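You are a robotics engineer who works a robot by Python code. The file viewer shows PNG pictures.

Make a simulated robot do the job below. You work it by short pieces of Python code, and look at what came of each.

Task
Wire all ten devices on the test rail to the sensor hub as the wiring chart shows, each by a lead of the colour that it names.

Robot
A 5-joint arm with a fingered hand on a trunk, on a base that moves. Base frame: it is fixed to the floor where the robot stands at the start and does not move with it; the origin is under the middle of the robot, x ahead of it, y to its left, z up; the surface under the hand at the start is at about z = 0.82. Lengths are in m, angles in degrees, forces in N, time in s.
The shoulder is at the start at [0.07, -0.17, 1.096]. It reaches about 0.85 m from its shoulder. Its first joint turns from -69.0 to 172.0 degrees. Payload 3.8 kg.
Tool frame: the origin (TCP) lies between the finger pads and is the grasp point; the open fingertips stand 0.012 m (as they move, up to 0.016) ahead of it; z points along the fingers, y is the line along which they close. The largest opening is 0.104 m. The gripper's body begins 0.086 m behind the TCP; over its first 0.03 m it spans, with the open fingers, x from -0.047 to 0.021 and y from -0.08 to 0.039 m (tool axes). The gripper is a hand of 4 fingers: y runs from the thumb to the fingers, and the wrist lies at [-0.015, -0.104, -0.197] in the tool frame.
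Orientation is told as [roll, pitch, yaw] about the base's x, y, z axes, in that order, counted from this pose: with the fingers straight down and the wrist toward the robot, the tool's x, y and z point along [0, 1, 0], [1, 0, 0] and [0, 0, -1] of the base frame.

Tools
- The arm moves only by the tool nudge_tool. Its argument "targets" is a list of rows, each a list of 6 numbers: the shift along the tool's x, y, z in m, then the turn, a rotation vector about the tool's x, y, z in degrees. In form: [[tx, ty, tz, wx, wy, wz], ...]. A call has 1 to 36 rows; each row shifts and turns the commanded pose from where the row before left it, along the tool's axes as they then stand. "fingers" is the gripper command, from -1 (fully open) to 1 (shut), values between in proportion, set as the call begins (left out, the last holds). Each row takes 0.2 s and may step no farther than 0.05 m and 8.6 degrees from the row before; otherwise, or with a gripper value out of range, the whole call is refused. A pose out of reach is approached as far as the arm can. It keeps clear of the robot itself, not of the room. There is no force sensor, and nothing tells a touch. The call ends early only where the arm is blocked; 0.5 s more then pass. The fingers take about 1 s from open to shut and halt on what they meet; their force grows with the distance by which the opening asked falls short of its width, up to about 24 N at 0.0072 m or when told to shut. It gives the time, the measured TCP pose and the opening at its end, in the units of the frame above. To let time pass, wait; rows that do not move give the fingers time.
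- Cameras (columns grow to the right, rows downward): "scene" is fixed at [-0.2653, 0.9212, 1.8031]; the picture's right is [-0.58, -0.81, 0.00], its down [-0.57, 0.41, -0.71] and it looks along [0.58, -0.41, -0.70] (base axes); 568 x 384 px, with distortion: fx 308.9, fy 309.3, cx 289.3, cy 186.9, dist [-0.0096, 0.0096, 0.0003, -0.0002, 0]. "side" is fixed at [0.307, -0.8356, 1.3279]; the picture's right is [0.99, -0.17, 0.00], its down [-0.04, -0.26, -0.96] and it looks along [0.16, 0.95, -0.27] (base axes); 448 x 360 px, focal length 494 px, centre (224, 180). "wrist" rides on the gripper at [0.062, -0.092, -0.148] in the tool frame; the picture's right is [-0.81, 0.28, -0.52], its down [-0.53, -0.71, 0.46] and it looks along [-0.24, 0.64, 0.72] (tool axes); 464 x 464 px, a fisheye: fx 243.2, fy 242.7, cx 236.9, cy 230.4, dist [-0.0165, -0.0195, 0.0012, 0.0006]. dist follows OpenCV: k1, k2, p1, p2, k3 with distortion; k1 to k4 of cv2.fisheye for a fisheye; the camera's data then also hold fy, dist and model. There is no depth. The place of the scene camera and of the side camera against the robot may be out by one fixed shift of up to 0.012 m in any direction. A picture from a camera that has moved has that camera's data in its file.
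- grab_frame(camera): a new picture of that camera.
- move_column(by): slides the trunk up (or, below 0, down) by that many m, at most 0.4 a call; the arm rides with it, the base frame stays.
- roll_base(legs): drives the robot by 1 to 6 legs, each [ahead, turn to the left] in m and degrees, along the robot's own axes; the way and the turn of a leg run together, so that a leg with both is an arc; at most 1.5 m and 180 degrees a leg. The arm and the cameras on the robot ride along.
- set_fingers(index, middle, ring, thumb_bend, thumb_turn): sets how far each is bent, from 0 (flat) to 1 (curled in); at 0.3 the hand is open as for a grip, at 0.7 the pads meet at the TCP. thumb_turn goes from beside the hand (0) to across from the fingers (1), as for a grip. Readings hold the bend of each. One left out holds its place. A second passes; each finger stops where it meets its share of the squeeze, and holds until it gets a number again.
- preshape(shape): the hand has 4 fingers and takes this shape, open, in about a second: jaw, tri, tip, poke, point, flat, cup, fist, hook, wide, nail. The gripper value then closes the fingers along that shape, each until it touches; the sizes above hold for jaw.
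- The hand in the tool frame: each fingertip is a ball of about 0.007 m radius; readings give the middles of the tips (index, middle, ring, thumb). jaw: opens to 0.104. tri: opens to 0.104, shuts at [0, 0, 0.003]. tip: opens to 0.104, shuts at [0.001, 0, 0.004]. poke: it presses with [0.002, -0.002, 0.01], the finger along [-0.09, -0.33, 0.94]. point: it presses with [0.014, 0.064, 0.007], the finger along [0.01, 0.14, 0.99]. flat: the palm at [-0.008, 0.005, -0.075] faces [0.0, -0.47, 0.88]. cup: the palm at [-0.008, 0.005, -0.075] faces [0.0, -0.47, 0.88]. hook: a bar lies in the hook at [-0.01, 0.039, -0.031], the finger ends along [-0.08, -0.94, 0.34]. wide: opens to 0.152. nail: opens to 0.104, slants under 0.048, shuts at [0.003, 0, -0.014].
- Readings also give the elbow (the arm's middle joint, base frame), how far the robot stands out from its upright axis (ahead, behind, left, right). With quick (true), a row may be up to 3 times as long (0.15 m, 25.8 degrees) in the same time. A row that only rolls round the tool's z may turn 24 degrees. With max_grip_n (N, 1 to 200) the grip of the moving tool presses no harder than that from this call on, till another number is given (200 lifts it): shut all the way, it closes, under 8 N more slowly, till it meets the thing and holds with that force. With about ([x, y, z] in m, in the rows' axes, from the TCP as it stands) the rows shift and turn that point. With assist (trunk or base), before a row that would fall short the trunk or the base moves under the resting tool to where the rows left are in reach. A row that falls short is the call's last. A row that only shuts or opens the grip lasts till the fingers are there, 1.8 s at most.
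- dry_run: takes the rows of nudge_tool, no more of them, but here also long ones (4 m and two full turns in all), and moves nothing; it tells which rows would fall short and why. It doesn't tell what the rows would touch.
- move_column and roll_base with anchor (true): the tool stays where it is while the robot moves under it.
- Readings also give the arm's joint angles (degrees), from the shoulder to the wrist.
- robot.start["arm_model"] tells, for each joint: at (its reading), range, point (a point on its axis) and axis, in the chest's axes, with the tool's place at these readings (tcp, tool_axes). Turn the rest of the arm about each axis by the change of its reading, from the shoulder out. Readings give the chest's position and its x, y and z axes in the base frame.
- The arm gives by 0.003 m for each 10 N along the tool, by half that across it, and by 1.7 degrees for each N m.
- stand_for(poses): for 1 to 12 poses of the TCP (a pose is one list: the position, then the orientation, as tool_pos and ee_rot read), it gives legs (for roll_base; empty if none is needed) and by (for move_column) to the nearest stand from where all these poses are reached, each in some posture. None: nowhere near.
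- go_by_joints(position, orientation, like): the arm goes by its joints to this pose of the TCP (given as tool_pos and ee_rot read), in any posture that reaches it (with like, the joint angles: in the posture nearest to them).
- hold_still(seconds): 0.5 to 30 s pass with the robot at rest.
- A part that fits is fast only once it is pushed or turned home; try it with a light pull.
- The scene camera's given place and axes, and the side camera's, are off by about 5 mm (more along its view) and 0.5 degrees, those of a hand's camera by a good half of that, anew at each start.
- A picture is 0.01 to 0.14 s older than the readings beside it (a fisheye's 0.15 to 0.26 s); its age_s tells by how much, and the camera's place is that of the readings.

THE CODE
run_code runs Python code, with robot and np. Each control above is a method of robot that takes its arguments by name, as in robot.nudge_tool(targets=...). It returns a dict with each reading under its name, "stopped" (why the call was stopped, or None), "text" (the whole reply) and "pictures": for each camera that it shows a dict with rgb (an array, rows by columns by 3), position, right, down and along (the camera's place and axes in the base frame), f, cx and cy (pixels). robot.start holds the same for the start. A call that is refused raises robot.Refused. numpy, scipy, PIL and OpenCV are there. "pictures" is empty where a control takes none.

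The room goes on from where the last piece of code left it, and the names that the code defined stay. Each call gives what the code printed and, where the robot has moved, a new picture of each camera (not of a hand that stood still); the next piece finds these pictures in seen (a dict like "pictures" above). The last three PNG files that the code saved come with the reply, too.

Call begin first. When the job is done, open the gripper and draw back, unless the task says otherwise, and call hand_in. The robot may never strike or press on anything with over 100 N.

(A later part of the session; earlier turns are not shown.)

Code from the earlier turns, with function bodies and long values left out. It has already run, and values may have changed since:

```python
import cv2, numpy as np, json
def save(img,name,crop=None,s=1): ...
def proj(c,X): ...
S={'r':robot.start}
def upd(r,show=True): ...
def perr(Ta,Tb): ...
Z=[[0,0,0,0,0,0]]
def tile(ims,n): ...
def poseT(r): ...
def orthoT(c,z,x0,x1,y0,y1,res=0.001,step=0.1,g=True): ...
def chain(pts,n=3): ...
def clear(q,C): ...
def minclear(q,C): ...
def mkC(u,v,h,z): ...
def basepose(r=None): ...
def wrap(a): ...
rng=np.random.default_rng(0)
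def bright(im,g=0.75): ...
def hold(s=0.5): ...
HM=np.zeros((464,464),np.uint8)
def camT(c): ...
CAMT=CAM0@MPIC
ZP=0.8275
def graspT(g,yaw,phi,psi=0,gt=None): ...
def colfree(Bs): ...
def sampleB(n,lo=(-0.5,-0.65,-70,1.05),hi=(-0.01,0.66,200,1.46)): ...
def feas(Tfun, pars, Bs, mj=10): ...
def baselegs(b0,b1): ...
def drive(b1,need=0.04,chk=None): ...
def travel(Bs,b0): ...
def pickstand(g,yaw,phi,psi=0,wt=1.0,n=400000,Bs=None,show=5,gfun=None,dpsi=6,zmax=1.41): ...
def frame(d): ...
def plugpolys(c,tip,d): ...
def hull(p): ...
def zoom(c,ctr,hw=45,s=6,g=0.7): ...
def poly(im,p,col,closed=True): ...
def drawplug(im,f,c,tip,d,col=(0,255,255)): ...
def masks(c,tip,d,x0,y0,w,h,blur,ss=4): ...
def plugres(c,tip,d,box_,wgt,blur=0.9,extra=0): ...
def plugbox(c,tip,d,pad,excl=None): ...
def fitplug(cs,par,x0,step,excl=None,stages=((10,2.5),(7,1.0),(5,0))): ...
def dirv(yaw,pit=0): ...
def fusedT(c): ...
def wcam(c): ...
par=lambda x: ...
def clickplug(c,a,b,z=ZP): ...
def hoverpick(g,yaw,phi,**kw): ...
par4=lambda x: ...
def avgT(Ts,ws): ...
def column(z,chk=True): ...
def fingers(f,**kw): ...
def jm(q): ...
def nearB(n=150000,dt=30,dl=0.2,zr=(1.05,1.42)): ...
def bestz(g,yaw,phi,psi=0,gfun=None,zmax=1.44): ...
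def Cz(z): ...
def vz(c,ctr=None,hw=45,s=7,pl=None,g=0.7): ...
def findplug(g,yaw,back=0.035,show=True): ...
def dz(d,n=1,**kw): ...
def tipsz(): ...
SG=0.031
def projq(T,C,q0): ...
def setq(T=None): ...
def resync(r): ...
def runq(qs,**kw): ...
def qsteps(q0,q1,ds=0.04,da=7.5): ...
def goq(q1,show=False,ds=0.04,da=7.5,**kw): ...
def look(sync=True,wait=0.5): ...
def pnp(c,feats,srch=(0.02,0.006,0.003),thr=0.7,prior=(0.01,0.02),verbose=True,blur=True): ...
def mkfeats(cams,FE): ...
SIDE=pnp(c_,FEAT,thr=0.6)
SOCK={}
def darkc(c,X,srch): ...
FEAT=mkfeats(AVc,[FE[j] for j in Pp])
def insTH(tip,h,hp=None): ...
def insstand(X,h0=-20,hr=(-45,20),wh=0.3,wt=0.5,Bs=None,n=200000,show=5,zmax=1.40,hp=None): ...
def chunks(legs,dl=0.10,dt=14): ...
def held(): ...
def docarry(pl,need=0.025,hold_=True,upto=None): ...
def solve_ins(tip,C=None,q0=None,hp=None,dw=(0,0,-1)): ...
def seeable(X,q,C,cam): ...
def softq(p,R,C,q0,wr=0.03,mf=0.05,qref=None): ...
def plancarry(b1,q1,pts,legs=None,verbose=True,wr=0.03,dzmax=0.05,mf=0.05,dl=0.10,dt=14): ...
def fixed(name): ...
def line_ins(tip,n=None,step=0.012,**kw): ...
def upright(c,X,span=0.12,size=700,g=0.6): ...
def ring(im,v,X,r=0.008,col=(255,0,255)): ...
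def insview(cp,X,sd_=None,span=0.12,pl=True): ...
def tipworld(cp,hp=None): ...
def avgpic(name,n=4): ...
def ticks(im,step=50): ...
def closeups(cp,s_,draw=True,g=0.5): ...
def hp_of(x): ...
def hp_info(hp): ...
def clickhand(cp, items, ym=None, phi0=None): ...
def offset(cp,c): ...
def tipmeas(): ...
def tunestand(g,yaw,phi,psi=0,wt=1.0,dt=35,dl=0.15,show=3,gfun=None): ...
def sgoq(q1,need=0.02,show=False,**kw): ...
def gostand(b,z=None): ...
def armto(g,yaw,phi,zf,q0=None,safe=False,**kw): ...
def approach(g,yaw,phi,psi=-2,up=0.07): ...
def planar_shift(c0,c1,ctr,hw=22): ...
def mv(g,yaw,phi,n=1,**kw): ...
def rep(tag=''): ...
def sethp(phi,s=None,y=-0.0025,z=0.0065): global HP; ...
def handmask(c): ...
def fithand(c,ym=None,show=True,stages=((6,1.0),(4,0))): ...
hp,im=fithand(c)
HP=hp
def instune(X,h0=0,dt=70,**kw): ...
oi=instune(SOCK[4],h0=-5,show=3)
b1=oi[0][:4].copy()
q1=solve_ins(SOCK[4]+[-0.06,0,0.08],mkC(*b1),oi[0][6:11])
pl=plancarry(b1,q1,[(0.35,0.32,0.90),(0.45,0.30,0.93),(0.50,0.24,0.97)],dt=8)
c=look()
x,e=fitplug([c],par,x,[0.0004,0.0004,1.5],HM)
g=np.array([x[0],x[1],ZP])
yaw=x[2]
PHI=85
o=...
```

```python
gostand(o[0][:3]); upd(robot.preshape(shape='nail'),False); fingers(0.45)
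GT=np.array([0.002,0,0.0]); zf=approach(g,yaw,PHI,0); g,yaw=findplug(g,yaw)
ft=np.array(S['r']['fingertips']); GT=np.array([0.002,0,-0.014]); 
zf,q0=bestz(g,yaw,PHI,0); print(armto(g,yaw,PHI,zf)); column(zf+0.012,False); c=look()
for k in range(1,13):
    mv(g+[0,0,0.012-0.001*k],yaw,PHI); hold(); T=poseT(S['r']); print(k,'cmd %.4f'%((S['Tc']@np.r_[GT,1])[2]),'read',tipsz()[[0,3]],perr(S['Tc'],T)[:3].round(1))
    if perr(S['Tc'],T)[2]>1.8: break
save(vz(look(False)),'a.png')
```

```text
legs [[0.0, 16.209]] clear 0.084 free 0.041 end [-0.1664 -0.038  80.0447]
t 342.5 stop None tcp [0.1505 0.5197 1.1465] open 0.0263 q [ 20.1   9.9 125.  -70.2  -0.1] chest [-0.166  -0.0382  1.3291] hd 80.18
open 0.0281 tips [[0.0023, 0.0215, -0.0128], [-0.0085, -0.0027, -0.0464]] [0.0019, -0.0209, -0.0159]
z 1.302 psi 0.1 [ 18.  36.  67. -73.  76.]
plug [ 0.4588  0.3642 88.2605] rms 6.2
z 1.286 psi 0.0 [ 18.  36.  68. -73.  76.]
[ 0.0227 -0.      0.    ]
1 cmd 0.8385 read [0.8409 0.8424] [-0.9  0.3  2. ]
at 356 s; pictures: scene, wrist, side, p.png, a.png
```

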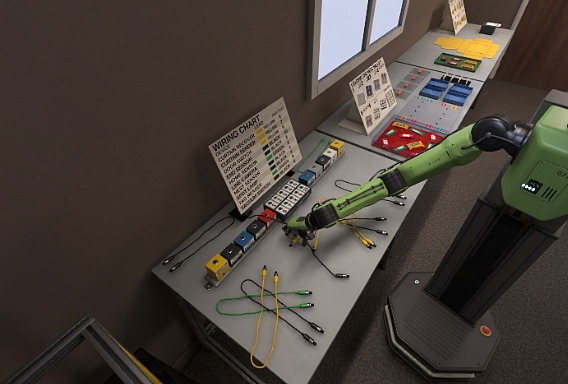

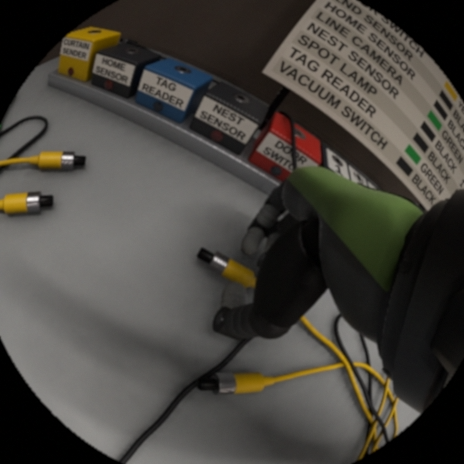

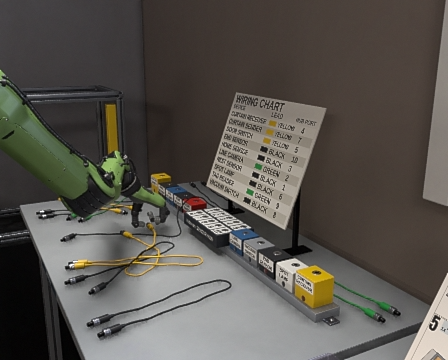

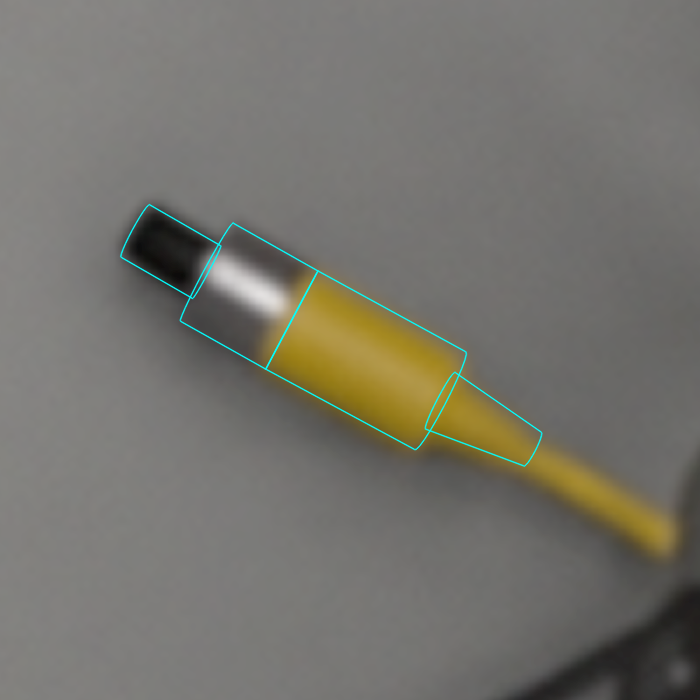

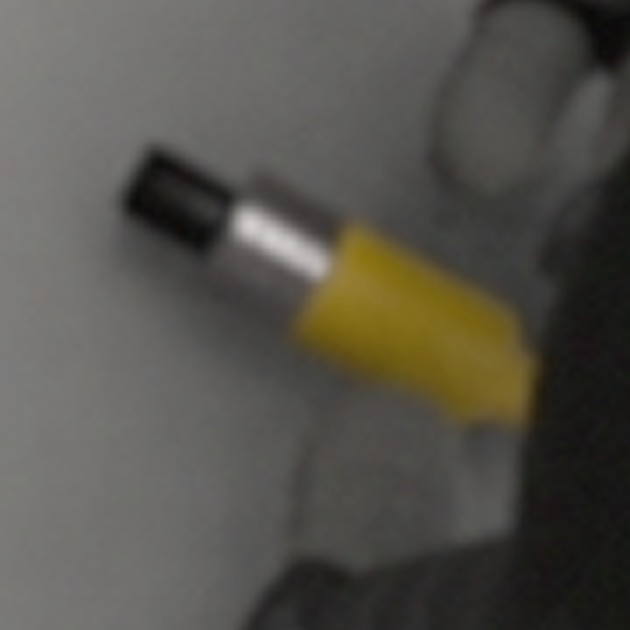

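```python
for k in range(3,14):
    mv(g+[0,0,0.012-0.001*k],yaw,PHI); hold(); T=poseT(S['r']); print(k,'cmd %.4f'%((S['Tc']@np.r_[GT,1])[2]),'read',tipsz()[[0,3]],perr(S['Tc'],T)[:3].round(1))
    if perr(S['Tc'],T)[2]>3.2: break
ims=[]; rep('open')
fingers(1.0,max_grip_n=5); hold(1); rep('5N table'); print(tipsz())
column(S['C'][2,3]+0.012,False); hold(1); rep('up'); hold(5); rep('later')
save(tile(ims,4),'a.png')
s_=avgpic('side'); save(upright(s_,g+[0,0,0.03],0.16)['rgb'],'b.png')
```

```text
3 cmd 0.8365 read [0.8386 0.8403] [-1.1  1.2  1.8]
4 cmd 0.8355 read [0.8366 0.8383] [-0.9 -0.4  0.8]
5 cmd 0.8345 read [0.8365 0.8382] [-1.9 -0.2  1.7]
6 cmd 0.8335 read [0.8357 0.8374] [-0.1 -0.6  1.9]
7 cmd 0.8325 read [0.8341 0.8358] [ 0.7 -0.4  1.3]
8 cmd 0.8315 read [0.8326 0.8345] [-0.9 -0.1  0.9]
9 cmd 0.8305 read [0.8326 0.8345] [0.3 0.1 1.9]
10 cmd 0.8295 read [0.831  0.8329] [0.4 0.2 1.3]
11 cmd 0.8285 read [0.8296 0.8316] [1.2 0.5 0.9]
12 cmd 0.8275 read [0.8276 0.8296] [-0.5  0.2 -0.1]
13 cmd 0.8265 read [0.8276 0.8296] [-0.5  0.2  0.9]
open 366.9 0.029 [0.0021, 0.0216, -0.0144] [0.0019, -0.0209, -0.0159]
open 0.0115 tips [[0.0029, 0.0124, -0.0137], [-0.0074, -0.0034, -0.049]] [0.0025, -0.0148, -0.0167]
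5N table 369.2 0.0112 [0.0035, 0.0122, -0.0149] [0.003, -0.0141, -0.0167]
[0.8279 0.8691 0.8744 0.8299]
up 371.0 0.0106 [0.0035, 0.0122, -0.0149] [0.003, -0.0141, -0.0167]
later 376.0 0.0098 [0.0044, 0.0111, -0.0136] [0.0027, -0.0149, -0.0146]
at 376 s; pictures: scene, wrist, side, a.png, b.png
```

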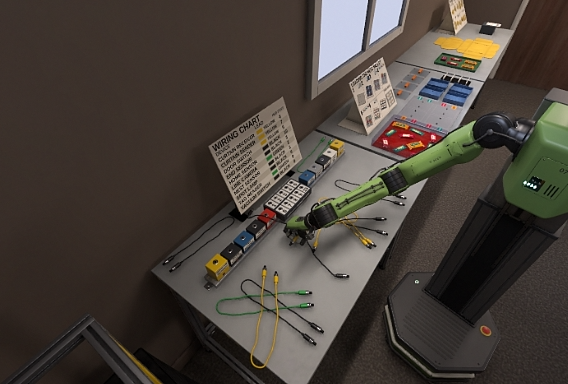

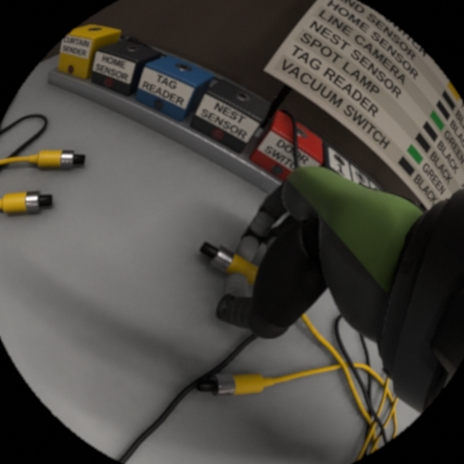

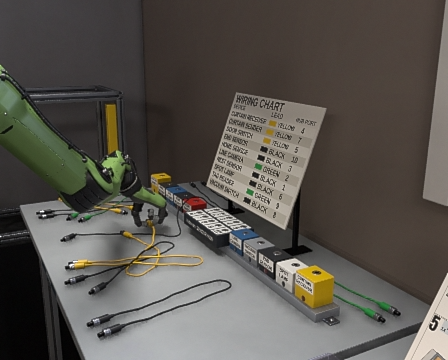

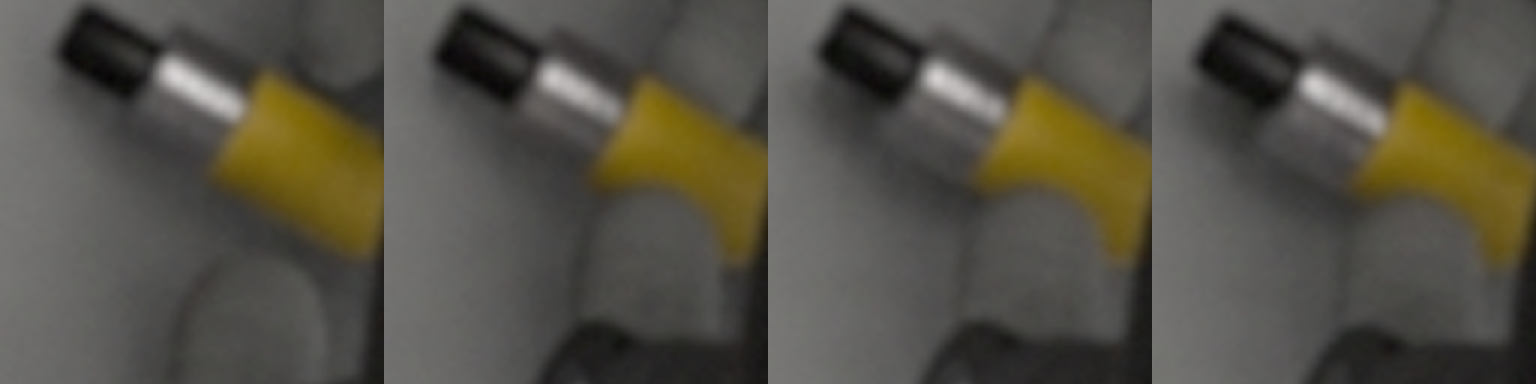

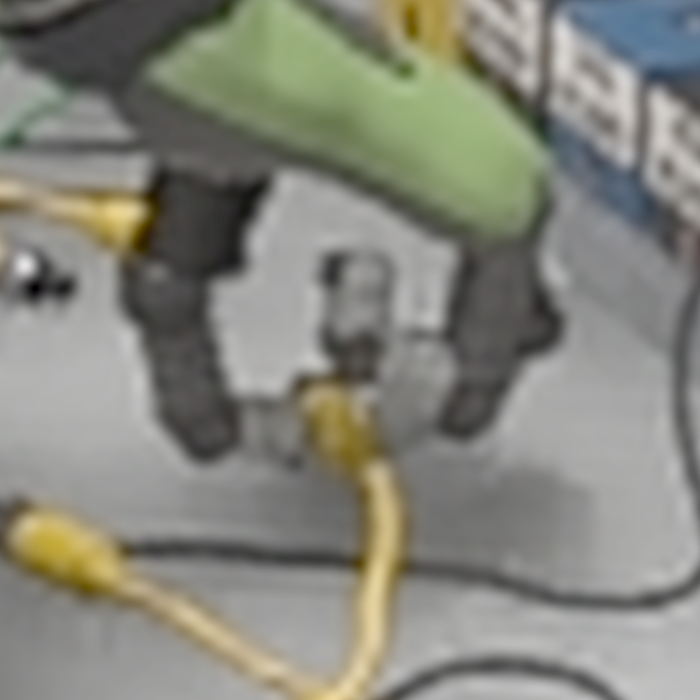

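```python
def handmask(c):
    Tt=camT(c)@np.linalg.inv(CAMT); m=np.zeros((464,464),np.uint8); ft=np.array(S['r']['fingertips'])
    if S['r']['shape']=='nail':
        th=chain([np.r_[ft[3],0.0078],np.r_[ft[3]+[0,-0.022,0],0.0095],(0,-0.045,-0.056,0.012),(0,-0.030,-0.095,0.015)],6)
        ix=chain([np.r_[ft[0]+[0,0.002,0],0.0075],np.r_[ft[0]+[0,0.018,-0.006],0.009]],4); pg=[(258,262),(300,200),(330,300),(256,330)]
    else:
        th=chain([np.r_[ft[3],0.0078],np.r_[ft[3]+[0,-0.012,-0.019],0.0095],(0,-0.035,-0.058,0.012),(0,-0.028,-0.095,0.015)],6)
        ix=chain([np.r_[ft[0]+[0,0.002,0],0.0075],np.r_[ft[0]+[0,0.012,-0.014],0.009]],4); pg=[(246,250),(300,200),(330,300),(255,315)]
    for p in np.vstack([th,ix]):
        X=(Tt@np.r_[p[:3],1])[:3]; uv=proj(c,X); cv2.circle(m,tuple(int(round(a*16)) for a in uv),int(16*(243*p[3]/np.linalg.norm(X-c['position'])+0.5)),1,-1,8,4)
    cv2.fillPoly(m,[np.array(pg)],1); return m
def fithand(c,ym=None,stages=((6,1.0),(4,0))):
    Tt=camT(c)@np.linalg.inv(CAMT); ft=np.array(S['r']['fingertips']); ym=(ft[0,1]+ft[3,1])/2 if ym is None else ym
    def hpx(x):
        d=np.array([np.sin(np.radians(x[2])),0,np.cos(np.radians(x[2]))]); return dict(tip=np.array([0.001,ym,x[1]])+x[0]*d,d=d)
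    def pw(x):
        h=hpx(x); return (Tt@np.r_[h['tip'],1])[:3],Tt[:3,:3]@h['d']
    s=(HP['tip'][0]-0.001)/HP['d'][0]; x0=[s,(HP['tip']-s*HP['d'])[2],np.degrees(np.arctan2(HP['d'][0],HP['d'][2]))]
    m=handmask(c); x,e=fitplug([c],pw,x0,[0.0003,0.0004,1.5],m,stages=stages); hp=hpx(x); print('hand fit',hp_info(hp),'rms %.1f'%e,'tips z %.4f %.4f sep %.4f'%(ft[0,2],ft[3,2],ft[0,1]-ft[3,1]))
    im,f,_=zoom(c,proj(c,pw(x)[0]-0.022*pw(x)[1]),32,6,0.6); drawplug(im,f,c,*pw(x))
    return hp,im
sethp(85,0.032,-0.001,-0.012); ims=[]
c=look(); HP,im=fithand(c); ims.append(im)
def wave(n=2):
    q0=S['q'].copy(); qs=[]
    for k in range(n): qs+=qsteps(q0,q0+[3,0,2,0,8])+qsteps(q0+[3,0,2,0,8],q0)
    runq(qs)
for F in (8,14,30):
    robot.nudge_tool(targets=Z,fingers=1.0,max_grip_n=F); hold(2); wave(); c=look(); print(F,S['r']['opening'])
    if not held(): break
    HP,im=fithand(c); ims.append(im)
if held():
    for k in range(2): wave(4); hold(8); c=look(); print(S['r']['opening']); HP,im=fithand(c); ims.append(im)
save(tile(ims,3),'a.png')
```

```text
hand fit tip [ 0.033  -0.0019 -0.0112] phi 83.6 skew 0.0 pinch at s=0.0322 y=-0.0019 z=-0.0148 rms 5.0 tips z -0.0136 -0.0146 sep 0.0260
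8 0.0091
hand fit tip [ 0.0326 -0.0019 -0.0108] phi 82.1 skew 0.0 pinch at s=0.0319 y=-0.0019 z=-0.0152 rms 4.9 tips z -0.0138 -0.0157 sep 0.0248
14 0.0091
hand fit tip [ 0.0327 -0.0022 -0.0106] phi 81.8 skew 0.0 pinch at s=0.0320 y=-0.0022 z=-0.0152 rms 4.7 tips z -0.0137 -0.0157 sep 0.0243
30 0.008
hand fit tip [ 0.0325 -0.0016 -0.0094] phi 81.2 skew 0.0 pinch at s=0.0319 y=-0.0016 z=-0.0142 rms 5.4 tips z -0.0140 -0.0153 sep 0.0233
0.008
hand fit tip [ 0.0325 -0.0016 -0.0089] phi 80.4 skew 0.0 pinch at s=0.0319 y=-0.0016 z=-0.0143 rms 5.9 tips z -0.0140 -0.0153 sep 0.0233
0.0074
hand fit tip [ 0.0323 -0.0013 -0.0058] phi 78.9 skew 0.0 pinch at s=0.0319 y=-0.0013 z=-0.0120 rms 5.1 tips z -0.0125 -0.0153 sep 0.0240
at 417 s; pictures: scene, wrist, side, a.png
```

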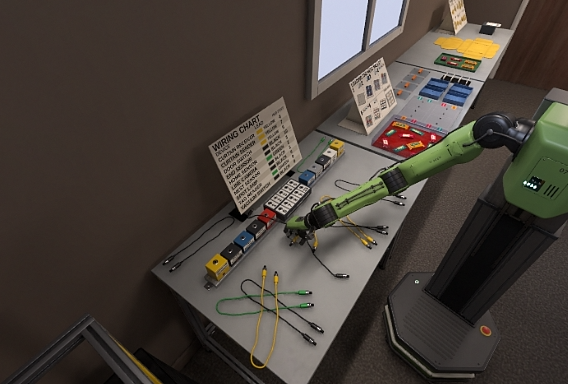

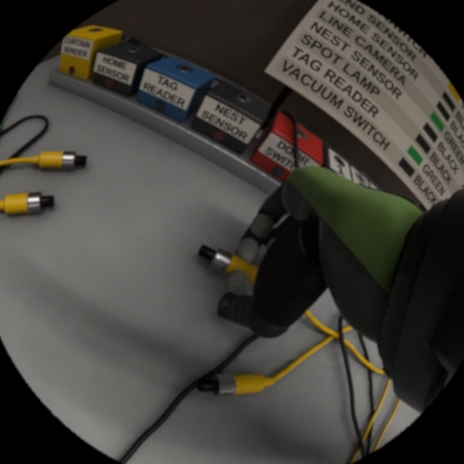

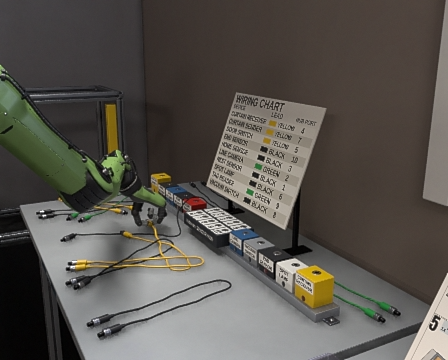

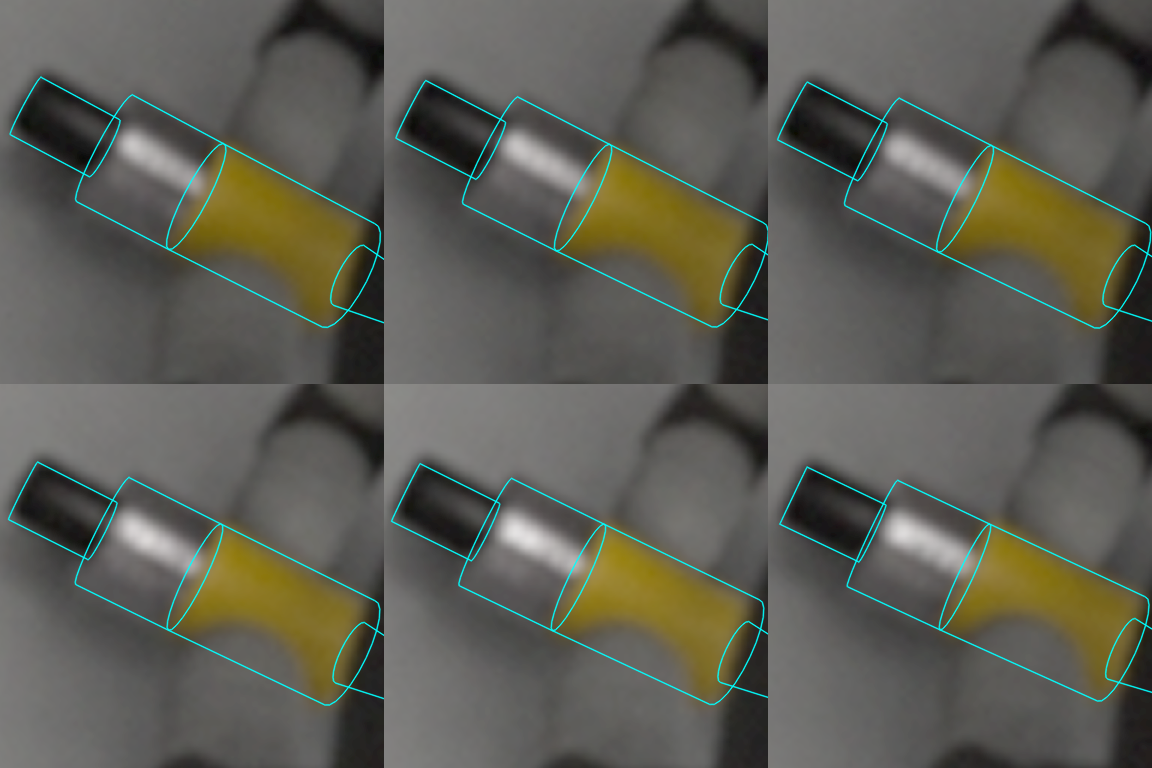

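```python
FING=np.vstack([chain([(0.003,-0.016,-0.0155,0.007),(0.002,-0.037,-0.018,0.008),(0,-0.047,-0.056,0.011),(0,-0.030,-0.095,0.014)]),
 chain([(0.003,0.014,-0.014,0.007),(0.003,0.032,-0.019,0.008),(0.004,0.046,-0.040,0.008),(0.005,0.028,-0.082,0.01)]),
 chain([(-0.009,-0.004,-0.05,0.007),(-0.009,-0.005,-0.034,0.008),(-0.010,0.024,-0.034,0.008),(-0.012,0.028,-0.082,0.01)],2),
 chain([(-0.025,-0.007,-0.055,0.007),(-0.026,-0.008,-0.038,0.008),(-0.027,0.023,-0.037,0.008),(-0.030,0.027,-0.083,0.01)],2)])
robot.nudge_tool(targets=Z,fingers=1.0,max_grip_n=6)
column(S['C'][2,3]-0.009,False); fingers(0.47); column(S['C'][2,3]+0.045,False)
GT=np.array([0.003,-0.0005,-0.0148]); g=g-0.003*dirv(yaw); SG=0.034; PHI=70
zf=approach(g,yaw,PHI,0); g,yaw=findplug(g,yaw)
def touchdown(g,yaw,zf,z=0.8262):
    zf,q0=bestz(g,yaw,PHI,0); e=armto(g,yaw,PHI,zf); column(zf+0.014,False); c=look()
    x,e_=fitplug([c],par,[g[0],g[1],yaw],[0.0004,0.0004,1.5],handmask(c),stages=((4,0),)); print('refit',(x[:2]-g[:2])*1000,x[2]-yaw,'rms %.1f'%e_)
    if np.linalg.norm(x[:2]-g[:2])<0.003 and abs(x[2]-yaw)<5: g=np.array([x[0],x[1],ZP])*0.7+0.3*g; yaw=(x[2]+yaw)/2
    e=mv([g[0],g[1],z],yaw,PHI,4); hold(); print('psi %.1f'%e[0],'tips',tipsz(),'lag',perr(S['Tc'],poseT(S['r']))[:3].round(1)); return g,yaw
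def grip(F=5,F2=8):
    fingers(1.0,max_grip_n=F); hold(0.6); column(S['C'][2,3]+0.015,False); robot.nudge_tool(targets=Z,fingers=1.0,max_grip_n=F2)
    global HP
    sethp(PHI,SG+0.002,-0.001,-0.015); c=look(); HP,im=fithand(c); print('opening',S['r']['opening']); return im
g,yaw=touchdown(g,yaw,zf); im=grip(); save(im,'a.png')
oi=insstand(SOCK[5],h0=-35,hr=(-45,-25),wh=1.0,show=4); oi2=instune(SOCK[5],h0=-35,wh=1.0,show=3)
```

```text
open 0.0278 tips [[0.0036, 0.021, -0.0147], [-0.0095, -0.0045, -0.0474]] [0.0024, -0.0216, -0.0143]
z 1.350 psi 0.0 [ 11.  35.  61. -49.  89.]
plug [ 0.4578  0.3629 89.0338] rms 7.6
z 1.352 psi -0.0 [ 12.  34.  59. -48.  88.]
refit [ 0.2902 -0.635 ] 0.017054426927685995 rms 7.6
psi 0.9 tips [0.8282 0.8551 0.8571 0.8291] lag [0.2 2.  2.5]
open 0.0166 tips [[0.0027, 0.0128, -0.0145], [-0.0095, -0.0045, -0.0474]] [0.0031, -0.0169, -0.0149]
hand fit tip [ 0.0336 -0.0012 -0.0035] phi 68.3 skew 0.0 pinch at s=0.0351 y=-0.0012 z=-0.0164 rms 8.1 tips z -0.0137 -0.0145 sep 0.0263
opening 0.0114
[[ -0.25  -0.03  70.57   1.08 -35.41  -3.1   16.29  66.22  71.04 -54.99  -9.73 -25.6    0.07   0.03]
 [ -0.22  -0.06  74.9    1.1  -35.16  -4.69   4.57  70.58  75.58 -58.95   3.15 -25.14   0.1    0.03]
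 [ -0.18  -0.08  74.55   1.09 -34.47  -4.48   2.13  71.24  86.16 -67.76   5.29 -25.05   0.1    0.03]
 [ -0.21  -0.03  69.57   1.08 -35.79  -3.9    8.66  68.32  82.21 -62.63  -2.54 -25.02   0.08   0.03]]
[[ -0.17  -0.04  78.08   1.18 -35.35 -13.44 -30.66  82.5   85.95 -64.19  40.35 -19.7    0.1    0.03]
 [ -0.17  -0.04  76.11   1.16 -38.69  -8.95 -18.66  77.97  87.24 -68.97  28.25 -19.38   0.1    0.03]
 [ -0.17  -0.04  76.81   1.16 -37.94 -10.18 -22.36  79.27  86.65 -67.6   32.08 -19.32   0.1    0.03]]
at 433 s; pictures: scene, wrist, side, p.png, a.png
```

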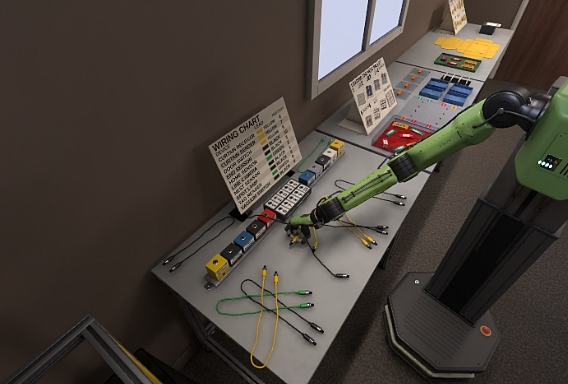

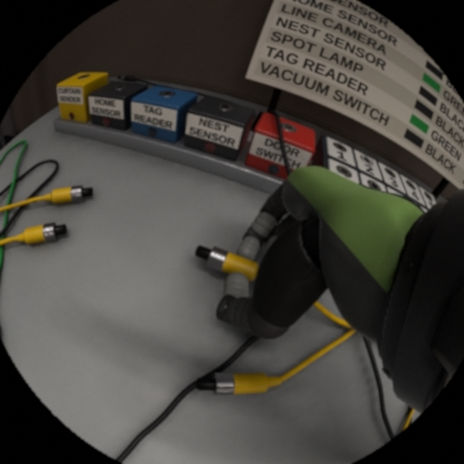

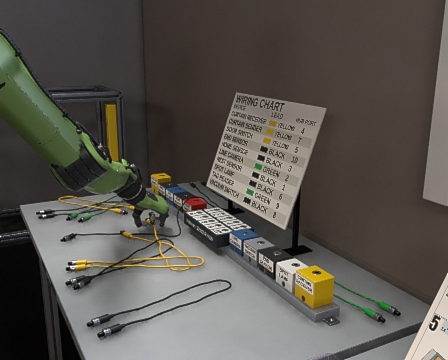

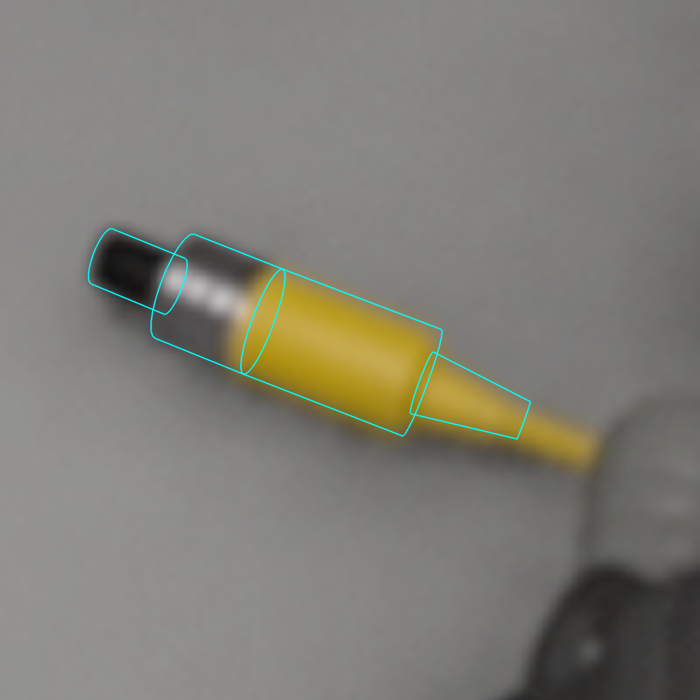

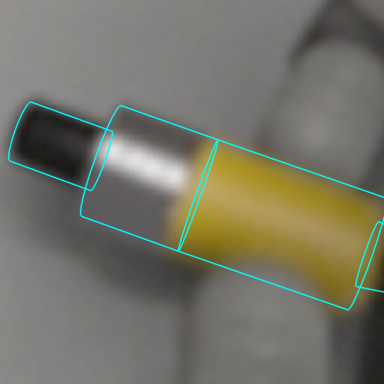

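```python
def insstand(X,h0=-20,hr=None,wh=1.0,wt=0.5,Bs=None,n=200000,show=4,zmax=1.40,hp=None,wdh=1.0,zmin=1.07):
    hr=hr or (h0-10,h0+10)
    Bs=sampleB(n,lo=(-0.5,-0.65,-50,zmin),hi=(-0.01,0.66,150,zmax)) if Bs is None else Bs
    hs,q=feas(lambda h:insTH(X+[0,0,-0.01],h,hp),np.arange(hr[0],hr[1]+1,5),Bs,mj=10); m=~np.isnan(hs); Bs,hs,q=Bs[m],hs[m],q[m]
    h2,q2=feas(lambda h:insTH(X+[0,0,0.03],h,hp),np.arange(hr[0]-15,hr[1]+16,5),Bs,mj=8); m=~np.isnan(h2); Bs,hs,q,h2=Bs[m],hs[m],q[m],h2[m]
    s=wh*np.abs(hs-h0)-np.minimum(jm(q),25)+wt*travel(Bs,basepose())+wdh*np.abs(h2-hs); out=[]
    for k in np.argsort(s)[:150]:
        C=mkC(*Bs[k]); c=clear(q[k],C)
        if c['a'][0]>0.06 and c['s']>0.04:
            sv=seeable(X+[0,0,-0.006],q[k],C,SIDE); out.append(np.r_[Bs[k],hs[k],h2[k]-hs[k],q[k],s[k]+(4 if sv<0.006 else 0),c['a'][0],sv*10])
        if len(out)>=40: break
    out=np.array(out)
    if len(out): out=out[np.argsort(out[:,11])][:show]
    print(out.round(2)); return out
oi=insstand(SOCK[5],h0=-35)
column(S['C'][2,3]+0.04,False)
b1=oi[0][:4].copy(); q1=solve_ins(SOCK[5]+[-0.06,0.03,0.07],mkC(*b1),oi[0][6:11])
pl=plancarry(b1,q1,[(0.45,0.34,0.93),(0.47,0.28,0.97),(0.50,0.2,0.98)],dt=10,dl=0.08)
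```

```text
[[ -0.26  -0.05  74.13   1.08 -35.34  -3.23  15.96  67.61  64.07 -50.98  -8.05 -19.58   0.08   0.09]
 [ -0.26  -0.08  78.5    1.09 -35.52  -3.14  15.16  69.32  59.4  -50.07  -5.64 -19.5    0.09   0.09]
 [ -0.19   0.27   9.87   1.18 -35.02  -0.27  42.34   6.49  60.   -29.75 -71.53 -19.35   0.06   0.09]
 [ -0.08   0.29   5.34   1.31 -35.18  -0.1   21.18   2.3   70.38 -18.75 -74.31 -19.26   0.1    0.09]]
0 [ 0.   -9.37] z 1.40 [  6.  36.  79. -56.  84.] [0.42 0.39 0.94] [0.48 0.29 0.92] rot 6 d [-0.1  1.  -0. ] clr 0.062
1 [ 0.   -9.37] z 1.38 [ 13.  28.  81. -55.  74.] [0.42 0.38 0.95] [0.48 0.28 0.93] rot 13 d [-0.1  1.   0.1] clr 0.070
2 [ 0.   -9.37] z 1.36 [ 19.  18.  81. -55.  64.] [0.43 0.37 0.95] [0.49 0.27 0.93] rot 21 d [-0.1  1.   0.1] clr 0.074
3 [ 0.   -9.37] z 1.34 [ 26.   8.  79. -57.  53.] [0.43 0.36 0.96] [0.49 0.26 0.94] rot 29 d [-0.1  1.   0.2] clr 0.077
4 [ 0.   -9.37] z 1.32 [ 31.  -1.  75. -58.  44.] [0.43 0.35 0.96] [0.49 0.25 0.94] rot 35 d [-0.1  1.   0.2] clr 0.081
5 [ 0.   -9.37] z 1.30 [ 36. -11.  70. -59.  35.] [0.44 0.35 0.97] [0.49 0.24 0.95] rot 42 d [-0.1  1.   0.2] clr 0.081
6 [ 0.   -9.37] z 1.28 [ 47. -18.  56. -64.  34.] [0.45 0.33 0.97] [0.5  0.23 0.95] rot 49 d [-0.1  1.   0.2] clr 0.083
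7 [ 0.   -9.37] z 1.26 [ 59. -18.  37. -70.  51.] [0.5  0.24 0.96] [0.53 0.13 0.94] rot 69 d [0.3 1.  0.1] clr 0.054
8 [-0.05  0.  ] z 1.24 [ 62. -18.  34. -66.  53.] [0.55 0.13 0.96] [0.5  0.13 0.94] rot 78 d [0.4 0.9 0.2] clr 0.057
9 [-0.05  0.  ] z 1.22 [ 65. -18.  30. -51.  50.] [0.54 0.14 0.97] [0.5  0.14 0.95] rot 81 d [0.3 0.9 0.3] clr 0.064
10 [0.   9.85] z 1.20 [ 65. -18.  33. -45.  36.] [0.52 0.14 0.98] [0.47 0.27 0.96] rot 73 d [0.  1.  0.2] clr 0.084
11 [0.   9.85] z 1.18 [ 54. -14.  58. -49.   1.] [0.5  0.18 0.98] [0.45 0.31 0.96] rot 51 d [-0.4  0.9 -0.2] clr 0.108
12 [0.   9.85] z 1.16 [ 50.  -3.  71. -58.  -5.] [0.51 0.17 0.98] [0.46 0.3  0.96] rot 46 d [-0.4  0.9 -0.4] clr 0.086
13 [0.   9.85] z 1.14 [ 46.  10.  83. -63.  -8.] [0.51 0.16 0.99] [0.46 0.29 0.97] rot 41 d [-0.3  0.8 -0.5] clr 0.047
14 [0.   9.85] z 1.12 [ 45.  24.  89. -75. -11.] [0.51 0.15 0.99] [0.47 0.28 0.97] rot 33 d [-0.3  0.6 -0.7] clr 0.040
15 [0.   9.85] z 1.10 [ 42.  38.  92. -83. -12.] [0.52 0.15 0.99] [0.47 0.28 0.97] rot 25 d [-0.3  0.5 -0.8] clr 0.040
16 [0.   9.85] z 1.08 [ 25.  58. 100. -83. -12.] [0.52 0.14 0.99] [0.48 0.27 0.97] rot 12 d [-0.1  0.2 -1. ] clr 0.040
steps 17 worst 0.040 last 0.051 dq [ -3.  10. -20.   8.  -1.] box [0.42 0.13 0.9 ] [0.55 0.39 0.99]
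at 434 s; pictures: scene, wrist, side
```

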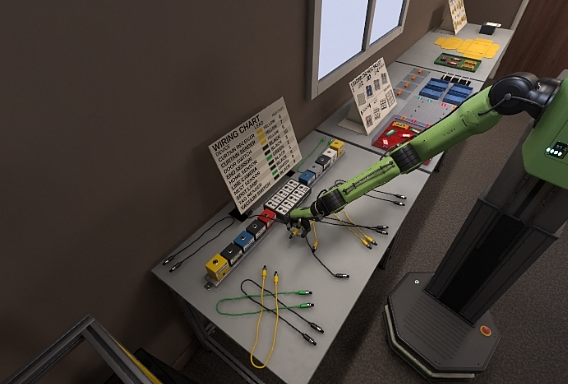

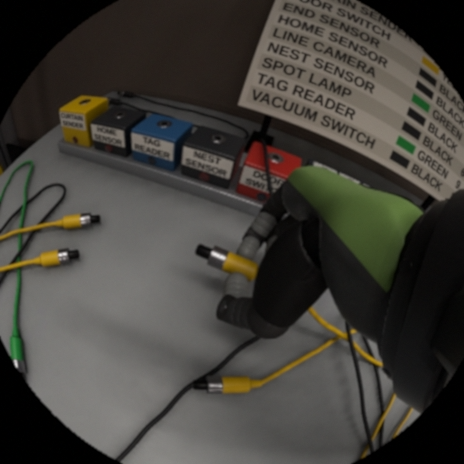

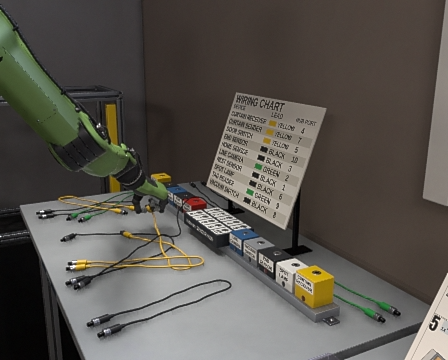

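```python
def travel(Bs,b0):
    d=Bs[:,:2]-b0[:2]; L=np.linalg.norm(d,axis=1); a=np.degrees(np.arctan2(d[:,1],d[:,0]))
    t=np.minimum(np.abs(wrap(a-b0[2]))+np.abs(wrap(Bs[:,2]-a)),np.abs(wrap(a+180-b0[2]))+np.abs(wrap(Bs[:,2]-a-180)))
    t=np.where(L<0.008,np.abs(wrap(Bs[:,2]-b0[2])),t)
    return L*12+t*0.07+np.abs(Bs[:,3]-b0[3])*6
b1=oi[3][:4].copy(); q1=solve_ins(SOCK[5]+[-0.06,0.03,0.07],mkC(*b1),oi[3][6:11])
pl=plancarry(b1,q1,[(0.45,0.34,0.93),(0.47,0.28,0.97),(0.50,0.2,0.98)],dt=12,dl=0.09)
if pl['worst']>0.035 and docarry(pl):
    sgoq(solve_ins(SOCK[5]+[-0.06,0.03,0.07],q0=q1)); line_ins(SOCK[5]+[0,0,0.025]); c=look(); print(clear(S['q'],S['C']),S['r']['opening'])
    cp=pnp(c,FEAT,(0.006,0.003),prior=(0.002,0.004)); s_=avgpic('side'); cp['rgb']=avgpic('wrist')['rgb']
    vs,ims=closeups(cp,s_); save(tile(ims,2),'a.png')
```

```text
0 [ 0.   -4.97] z 1.41 [  4.  38.  79. -58.  82.] [0.44 0.36 0.94] [0.47 0.31 0.93] rot 7 d [-0.1  1.  -0.1] clr 0.059
1 [0.09 0.  ] z 1.40 [ -0.  40.  89. -66.  70.] [0.45 0.28 0.94] [0.47 0.37 0.93] rot 10 d [-0.2  0.9 -0.3] clr 0.081
2 [0.09 0.  ] z 1.39 [ -8.  45. 100. -86.  58.] [0.45 0.27 0.95] [0.47 0.36 0.94] rot 22 d [-0.2  0.7 -0.7] clr 0.092
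3 [0.09 0.  ] z 1.38 [ -13.   48.  105. -103.   45.] [0.46 0.26 0.96] [0.48 0.34 0.95] rot 38 d [-0.3  0.4 -0.9] clr 0.086
4 [0.09 0.  ] z 1.37 [ -26.   52.  111. -110.   34.] [0.46 0.25 0.96] [0.48 0.33 0.95] rot 53 d [-0.3  0.  -0.9] clr 0.078
5 [  0.   -11.63] z 1.36 [ -28.   53.  116. -110.   23.] [0.48 0.34 0.97] [0.47 0.22 0.96] rot 55 d [-0.4 -0.1 -0.9] clr 0.074
6 [  0.   -11.63] z 1.35 [ -16.   48.  120. -107.    7.] [0.48 0.32 0.97] [0.48 0.21 0.96] rot 43 d [-0.5 -0.  -0.9] clr 0.076
7 [  0.   -11.63] z 1.34 [-12.  43. 126. -92.  -9.] [0.49 0.31 0.97] [0.48 0.19 0.96] rot 32 d [-0.5 -0.  -0.9] clr 0.084
8 [  0.   -11.63] z 1.33 [-10.  34. 128. -73. -27.] [0.49 0.3  0.98] [0.48 0.18 0.97] rot 24 d [-0.4  0.  -0.9] clr 0.093
9 [  0.   -11.63] z 1.32 [ -8.  20. 125. -53. -48.] [0.5  0.28 0.98] [0.49 0.16 0.97] rot 15 d [-0.2  0.1 -1. ] clr 0.102
10 [  0.   -11.63] z 1.31 [ -3.  -0. 119. -42. -69.] [0.51 0.27 0.98] [0.49 0.15 0.97] rot 6 d [-0.   0.1 -1. ] clr 0.043
steps 11 worst 0.043 last 0.037 dq [ 16.  -1. -20.   3.  -9.] box [0.44 0.15 0.9 ] [0.51 0.37 0.98]
t 474.1 stop None tcp [0.484  0.1424 0.971 ] open 0.0087 q [ -3.7  -0.3 119.  -41.9 -69.4] chest [-0.0814  0.2869  1.3055] hd 5.18
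{'f': (np.float64(0.01316561211612953), 'chart'), 'b': (np.float64(0.06704570866340033), 'hub'), 'a': (np.float64(0.11680657647138992), 'table'), 's': np.float64(0.06306416473640993)} 0.0095
pnp n 29 inl 28 med 0.11 corr [-1.03 -0.28 -1.51 -0.08 -0.04 -0.05]
at 477 s; pictures: scene, wrist, side, a.png
```

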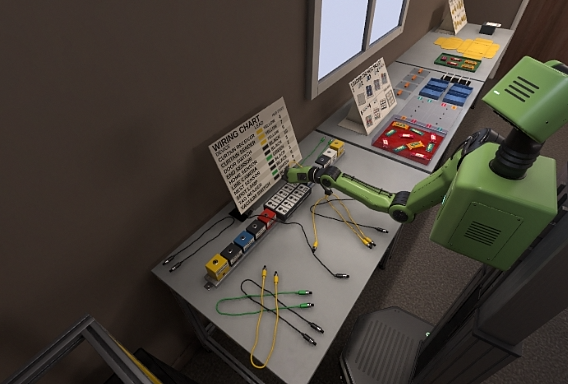

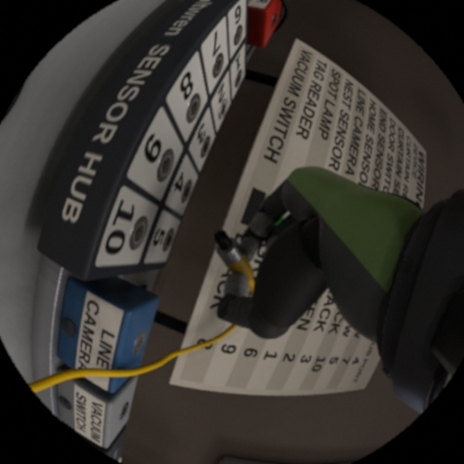

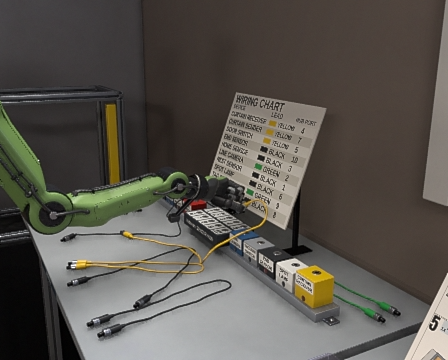

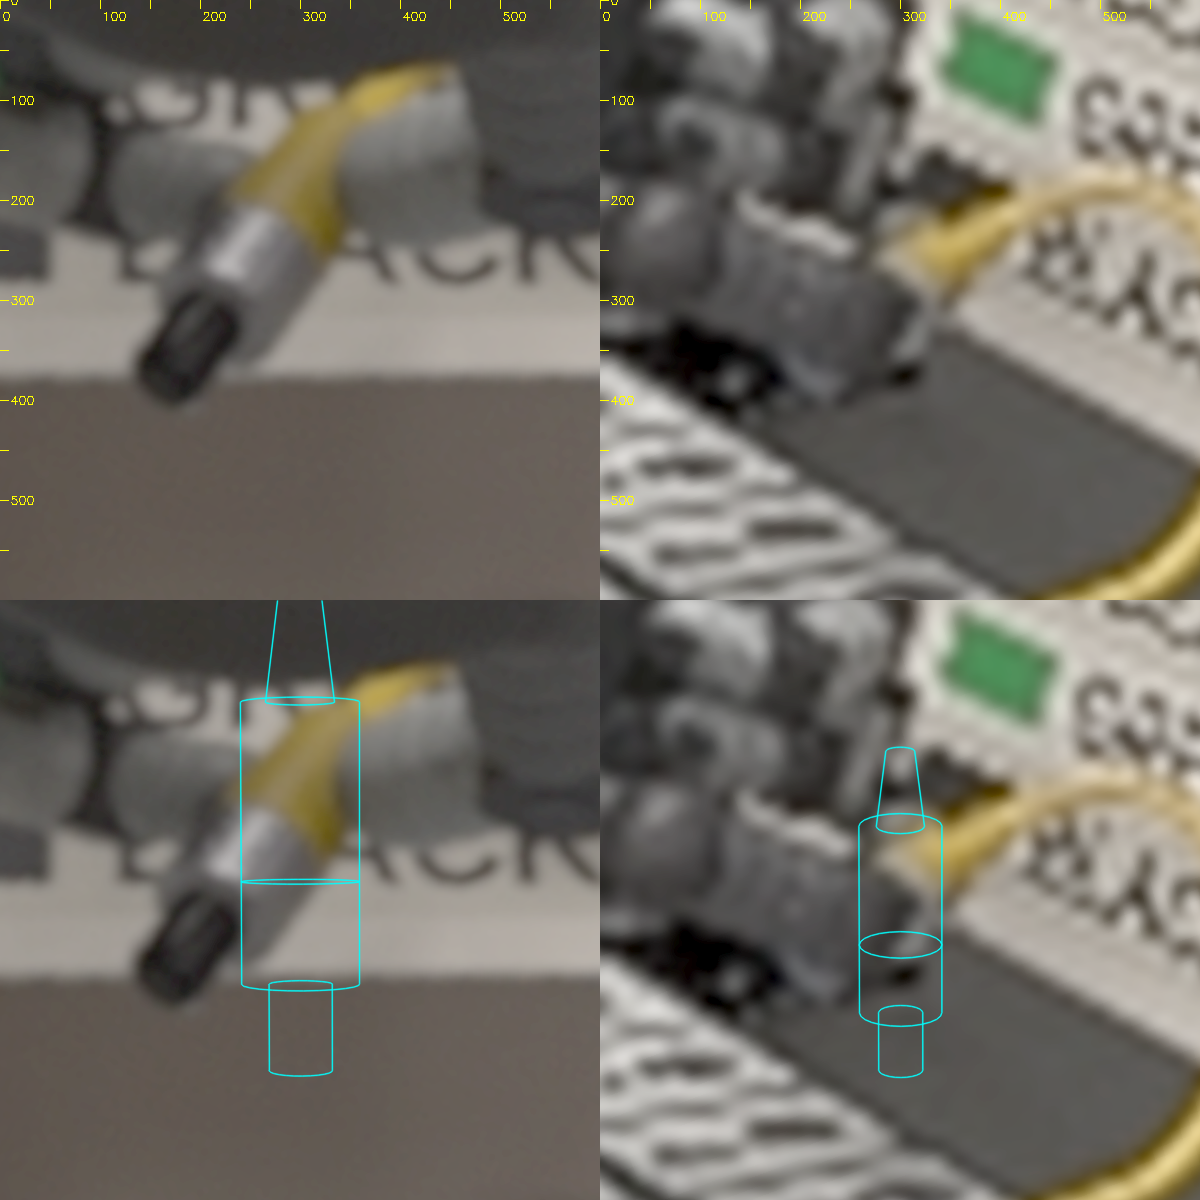

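```python
robot.nudge_tool(targets=Z,fingers=1.0,max_grip_n=12)
line_ins(SOCK[5]+[-0.07,0.04,0.05]); line_ins(SOCK[5]+[-0.15,0.06,0.05]); c=look()
def overview(name='o.png',box_=(0.1,0.8,-0.35,0.82),res=0.001):
    s=avgpic('scene',3); save(bright(orthoT(s,0.826,*box_,res),0.8),name); return s
s=overview(); save(avgpic('side')['rgb'],'b.png',(20,170,350,350),4)
```

```text
at 483 s; pictures: scene, wrist, side, o.png, b.png
```

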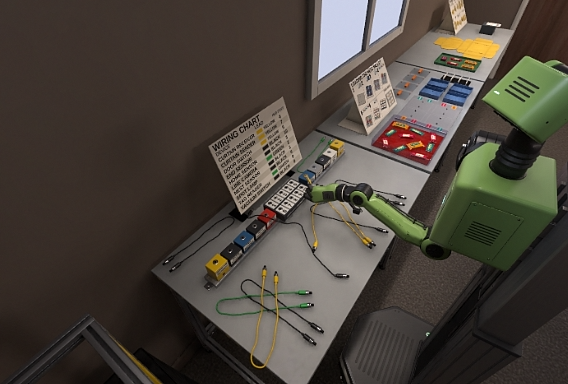

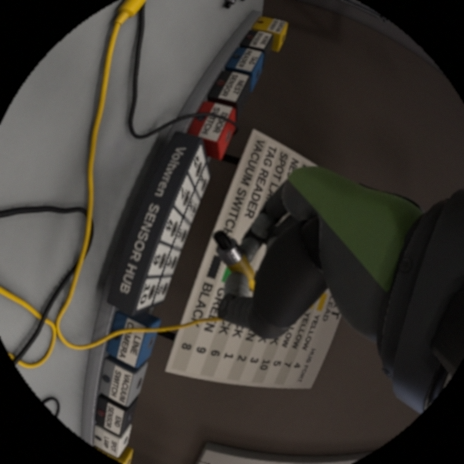

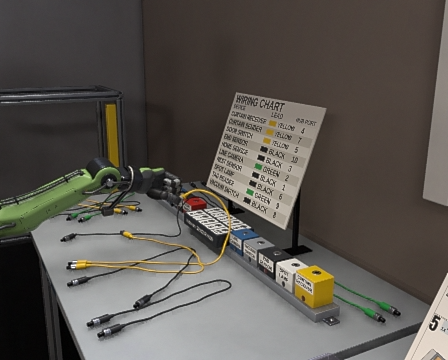

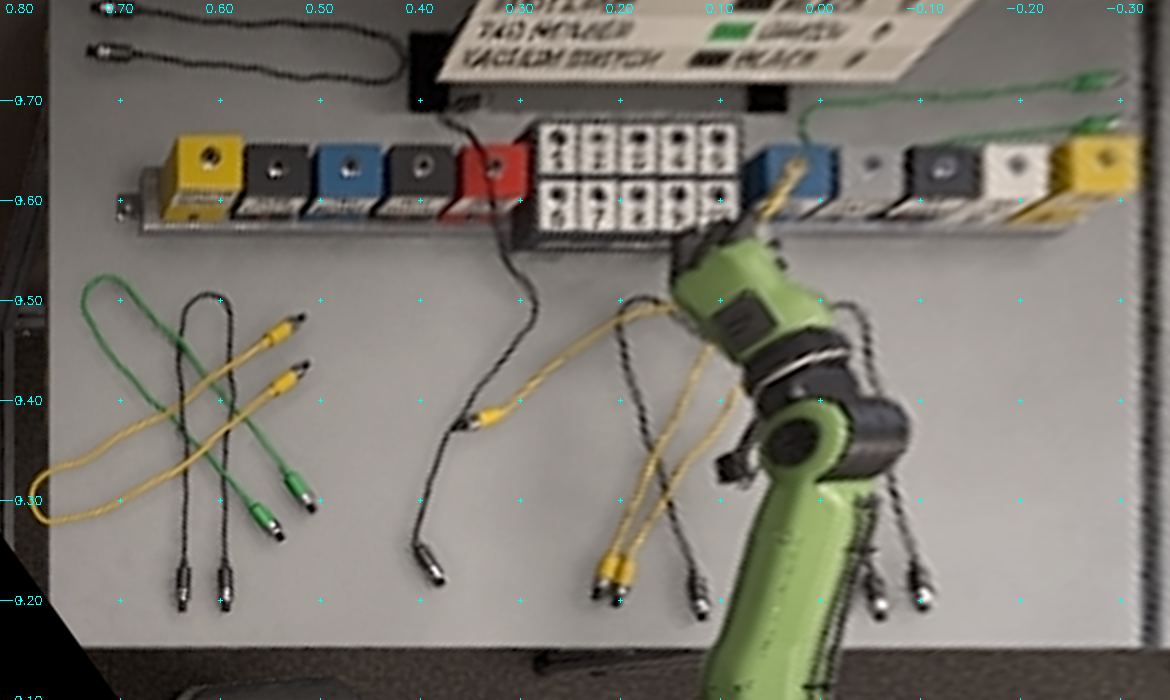

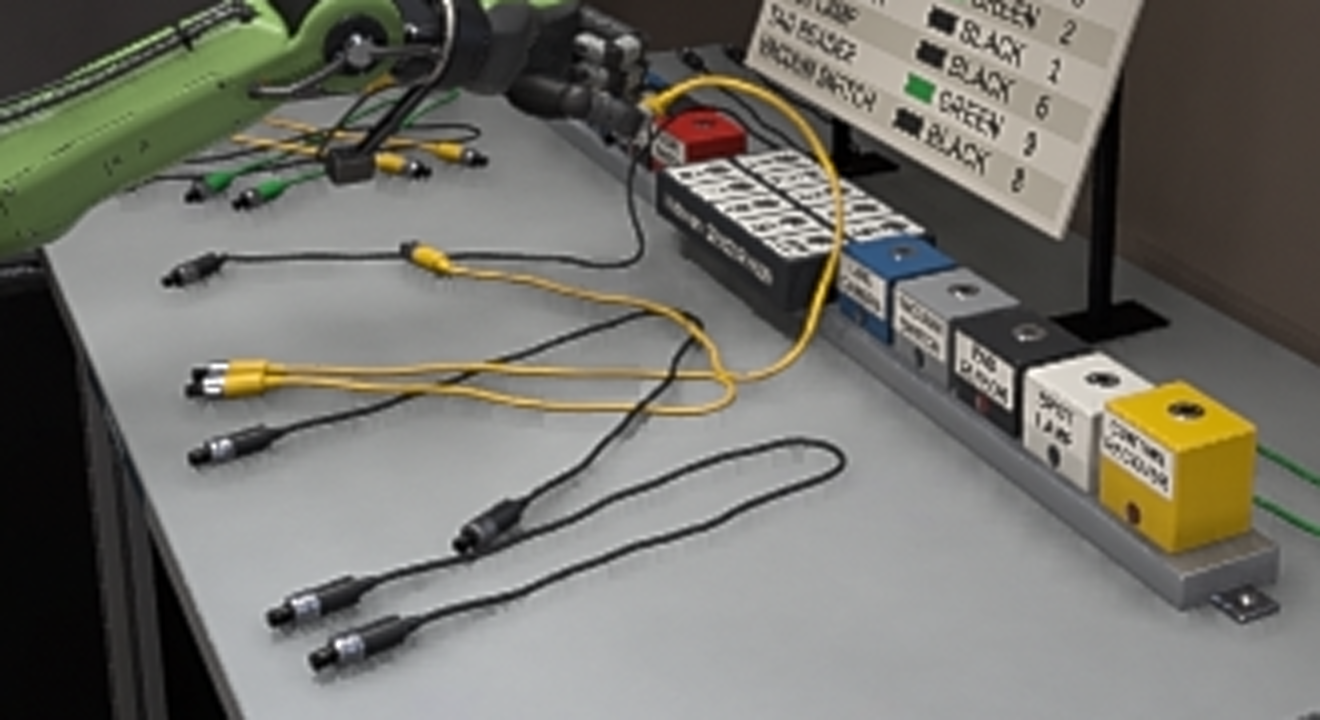

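```python
def freeyaw(g,phi,yaw0,z=None):
    C=S['C'] if z is None else Cz(z)
    b=basepose(); b[3]=C[2,3]
    ys,q=feas(lambda y:graspT(np.array(g),y,phi,0),np.arange(yaw0-60,yaw0+61,5),b[None],mj=3); return ys[0],q[0]
for z in (1.2,1.25,1.3,1.35,1.4):
    for gg in ((0.40,0.25,ZP),(0.42,0.15,ZP)): y_,q_=freeyaw(gg,68,60,z); print(z,gg,round(y_,1),q_.round(0),None if np.isnan(y_) else round(minclear(q_,Cz(z)),3),None if np.isnan(y_) else round(clear(q_,Cz(z))['a'][0],3))
```

```text
1.2 (0.4, 0.25, 0.8275) 79.5 [ -0. -10. 123. -81.  19.] -0.0 0.028
1.2 (0.42, 0.15, 0.8275) 61.3 [ -0.   7. 123. -81.  44.] -0.0 0.023
1.25 (0.4, 0.25, 0.8275) 78.2 [ -4.  -9. 115. -70.  20.] -0.0 0.066
1.25 (0.42, 0.15, 0.8275) 62.1 [ -3.   6. 115. -70.  43.] -0.0 0.061
1.3 (0.4, 0.25, 0.8275) 77.1 [ -5.  -8. 107. -60.  22.] -0.0 0.098
1.3 (0.42, 0.15, 0.8275) 62.9 [ -5.   6. 107. -60.  42.] -0.0 0.096
1.35 (0.4, 0.25, 0.8275) 76.1 [ -6.  -7.  97. -50.  23.] -0.0 0.122
1.35 (0.42, 0.15, 0.8275) 63.5 [ -5.   5.  97. -50.  42.] -0.0 0.122
1.4 (0.4, 0.25, 0.8275) 75.4 [ -4.  -7.  86. -39.  24.] -0.0 0.122
1.4 (0.42, 0.15, 0.8275) 64.0 [ -4.   5.  85. -40.  41.] -0.0 0.122
at 483 s; pictures: none, as the robot has not moved
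```

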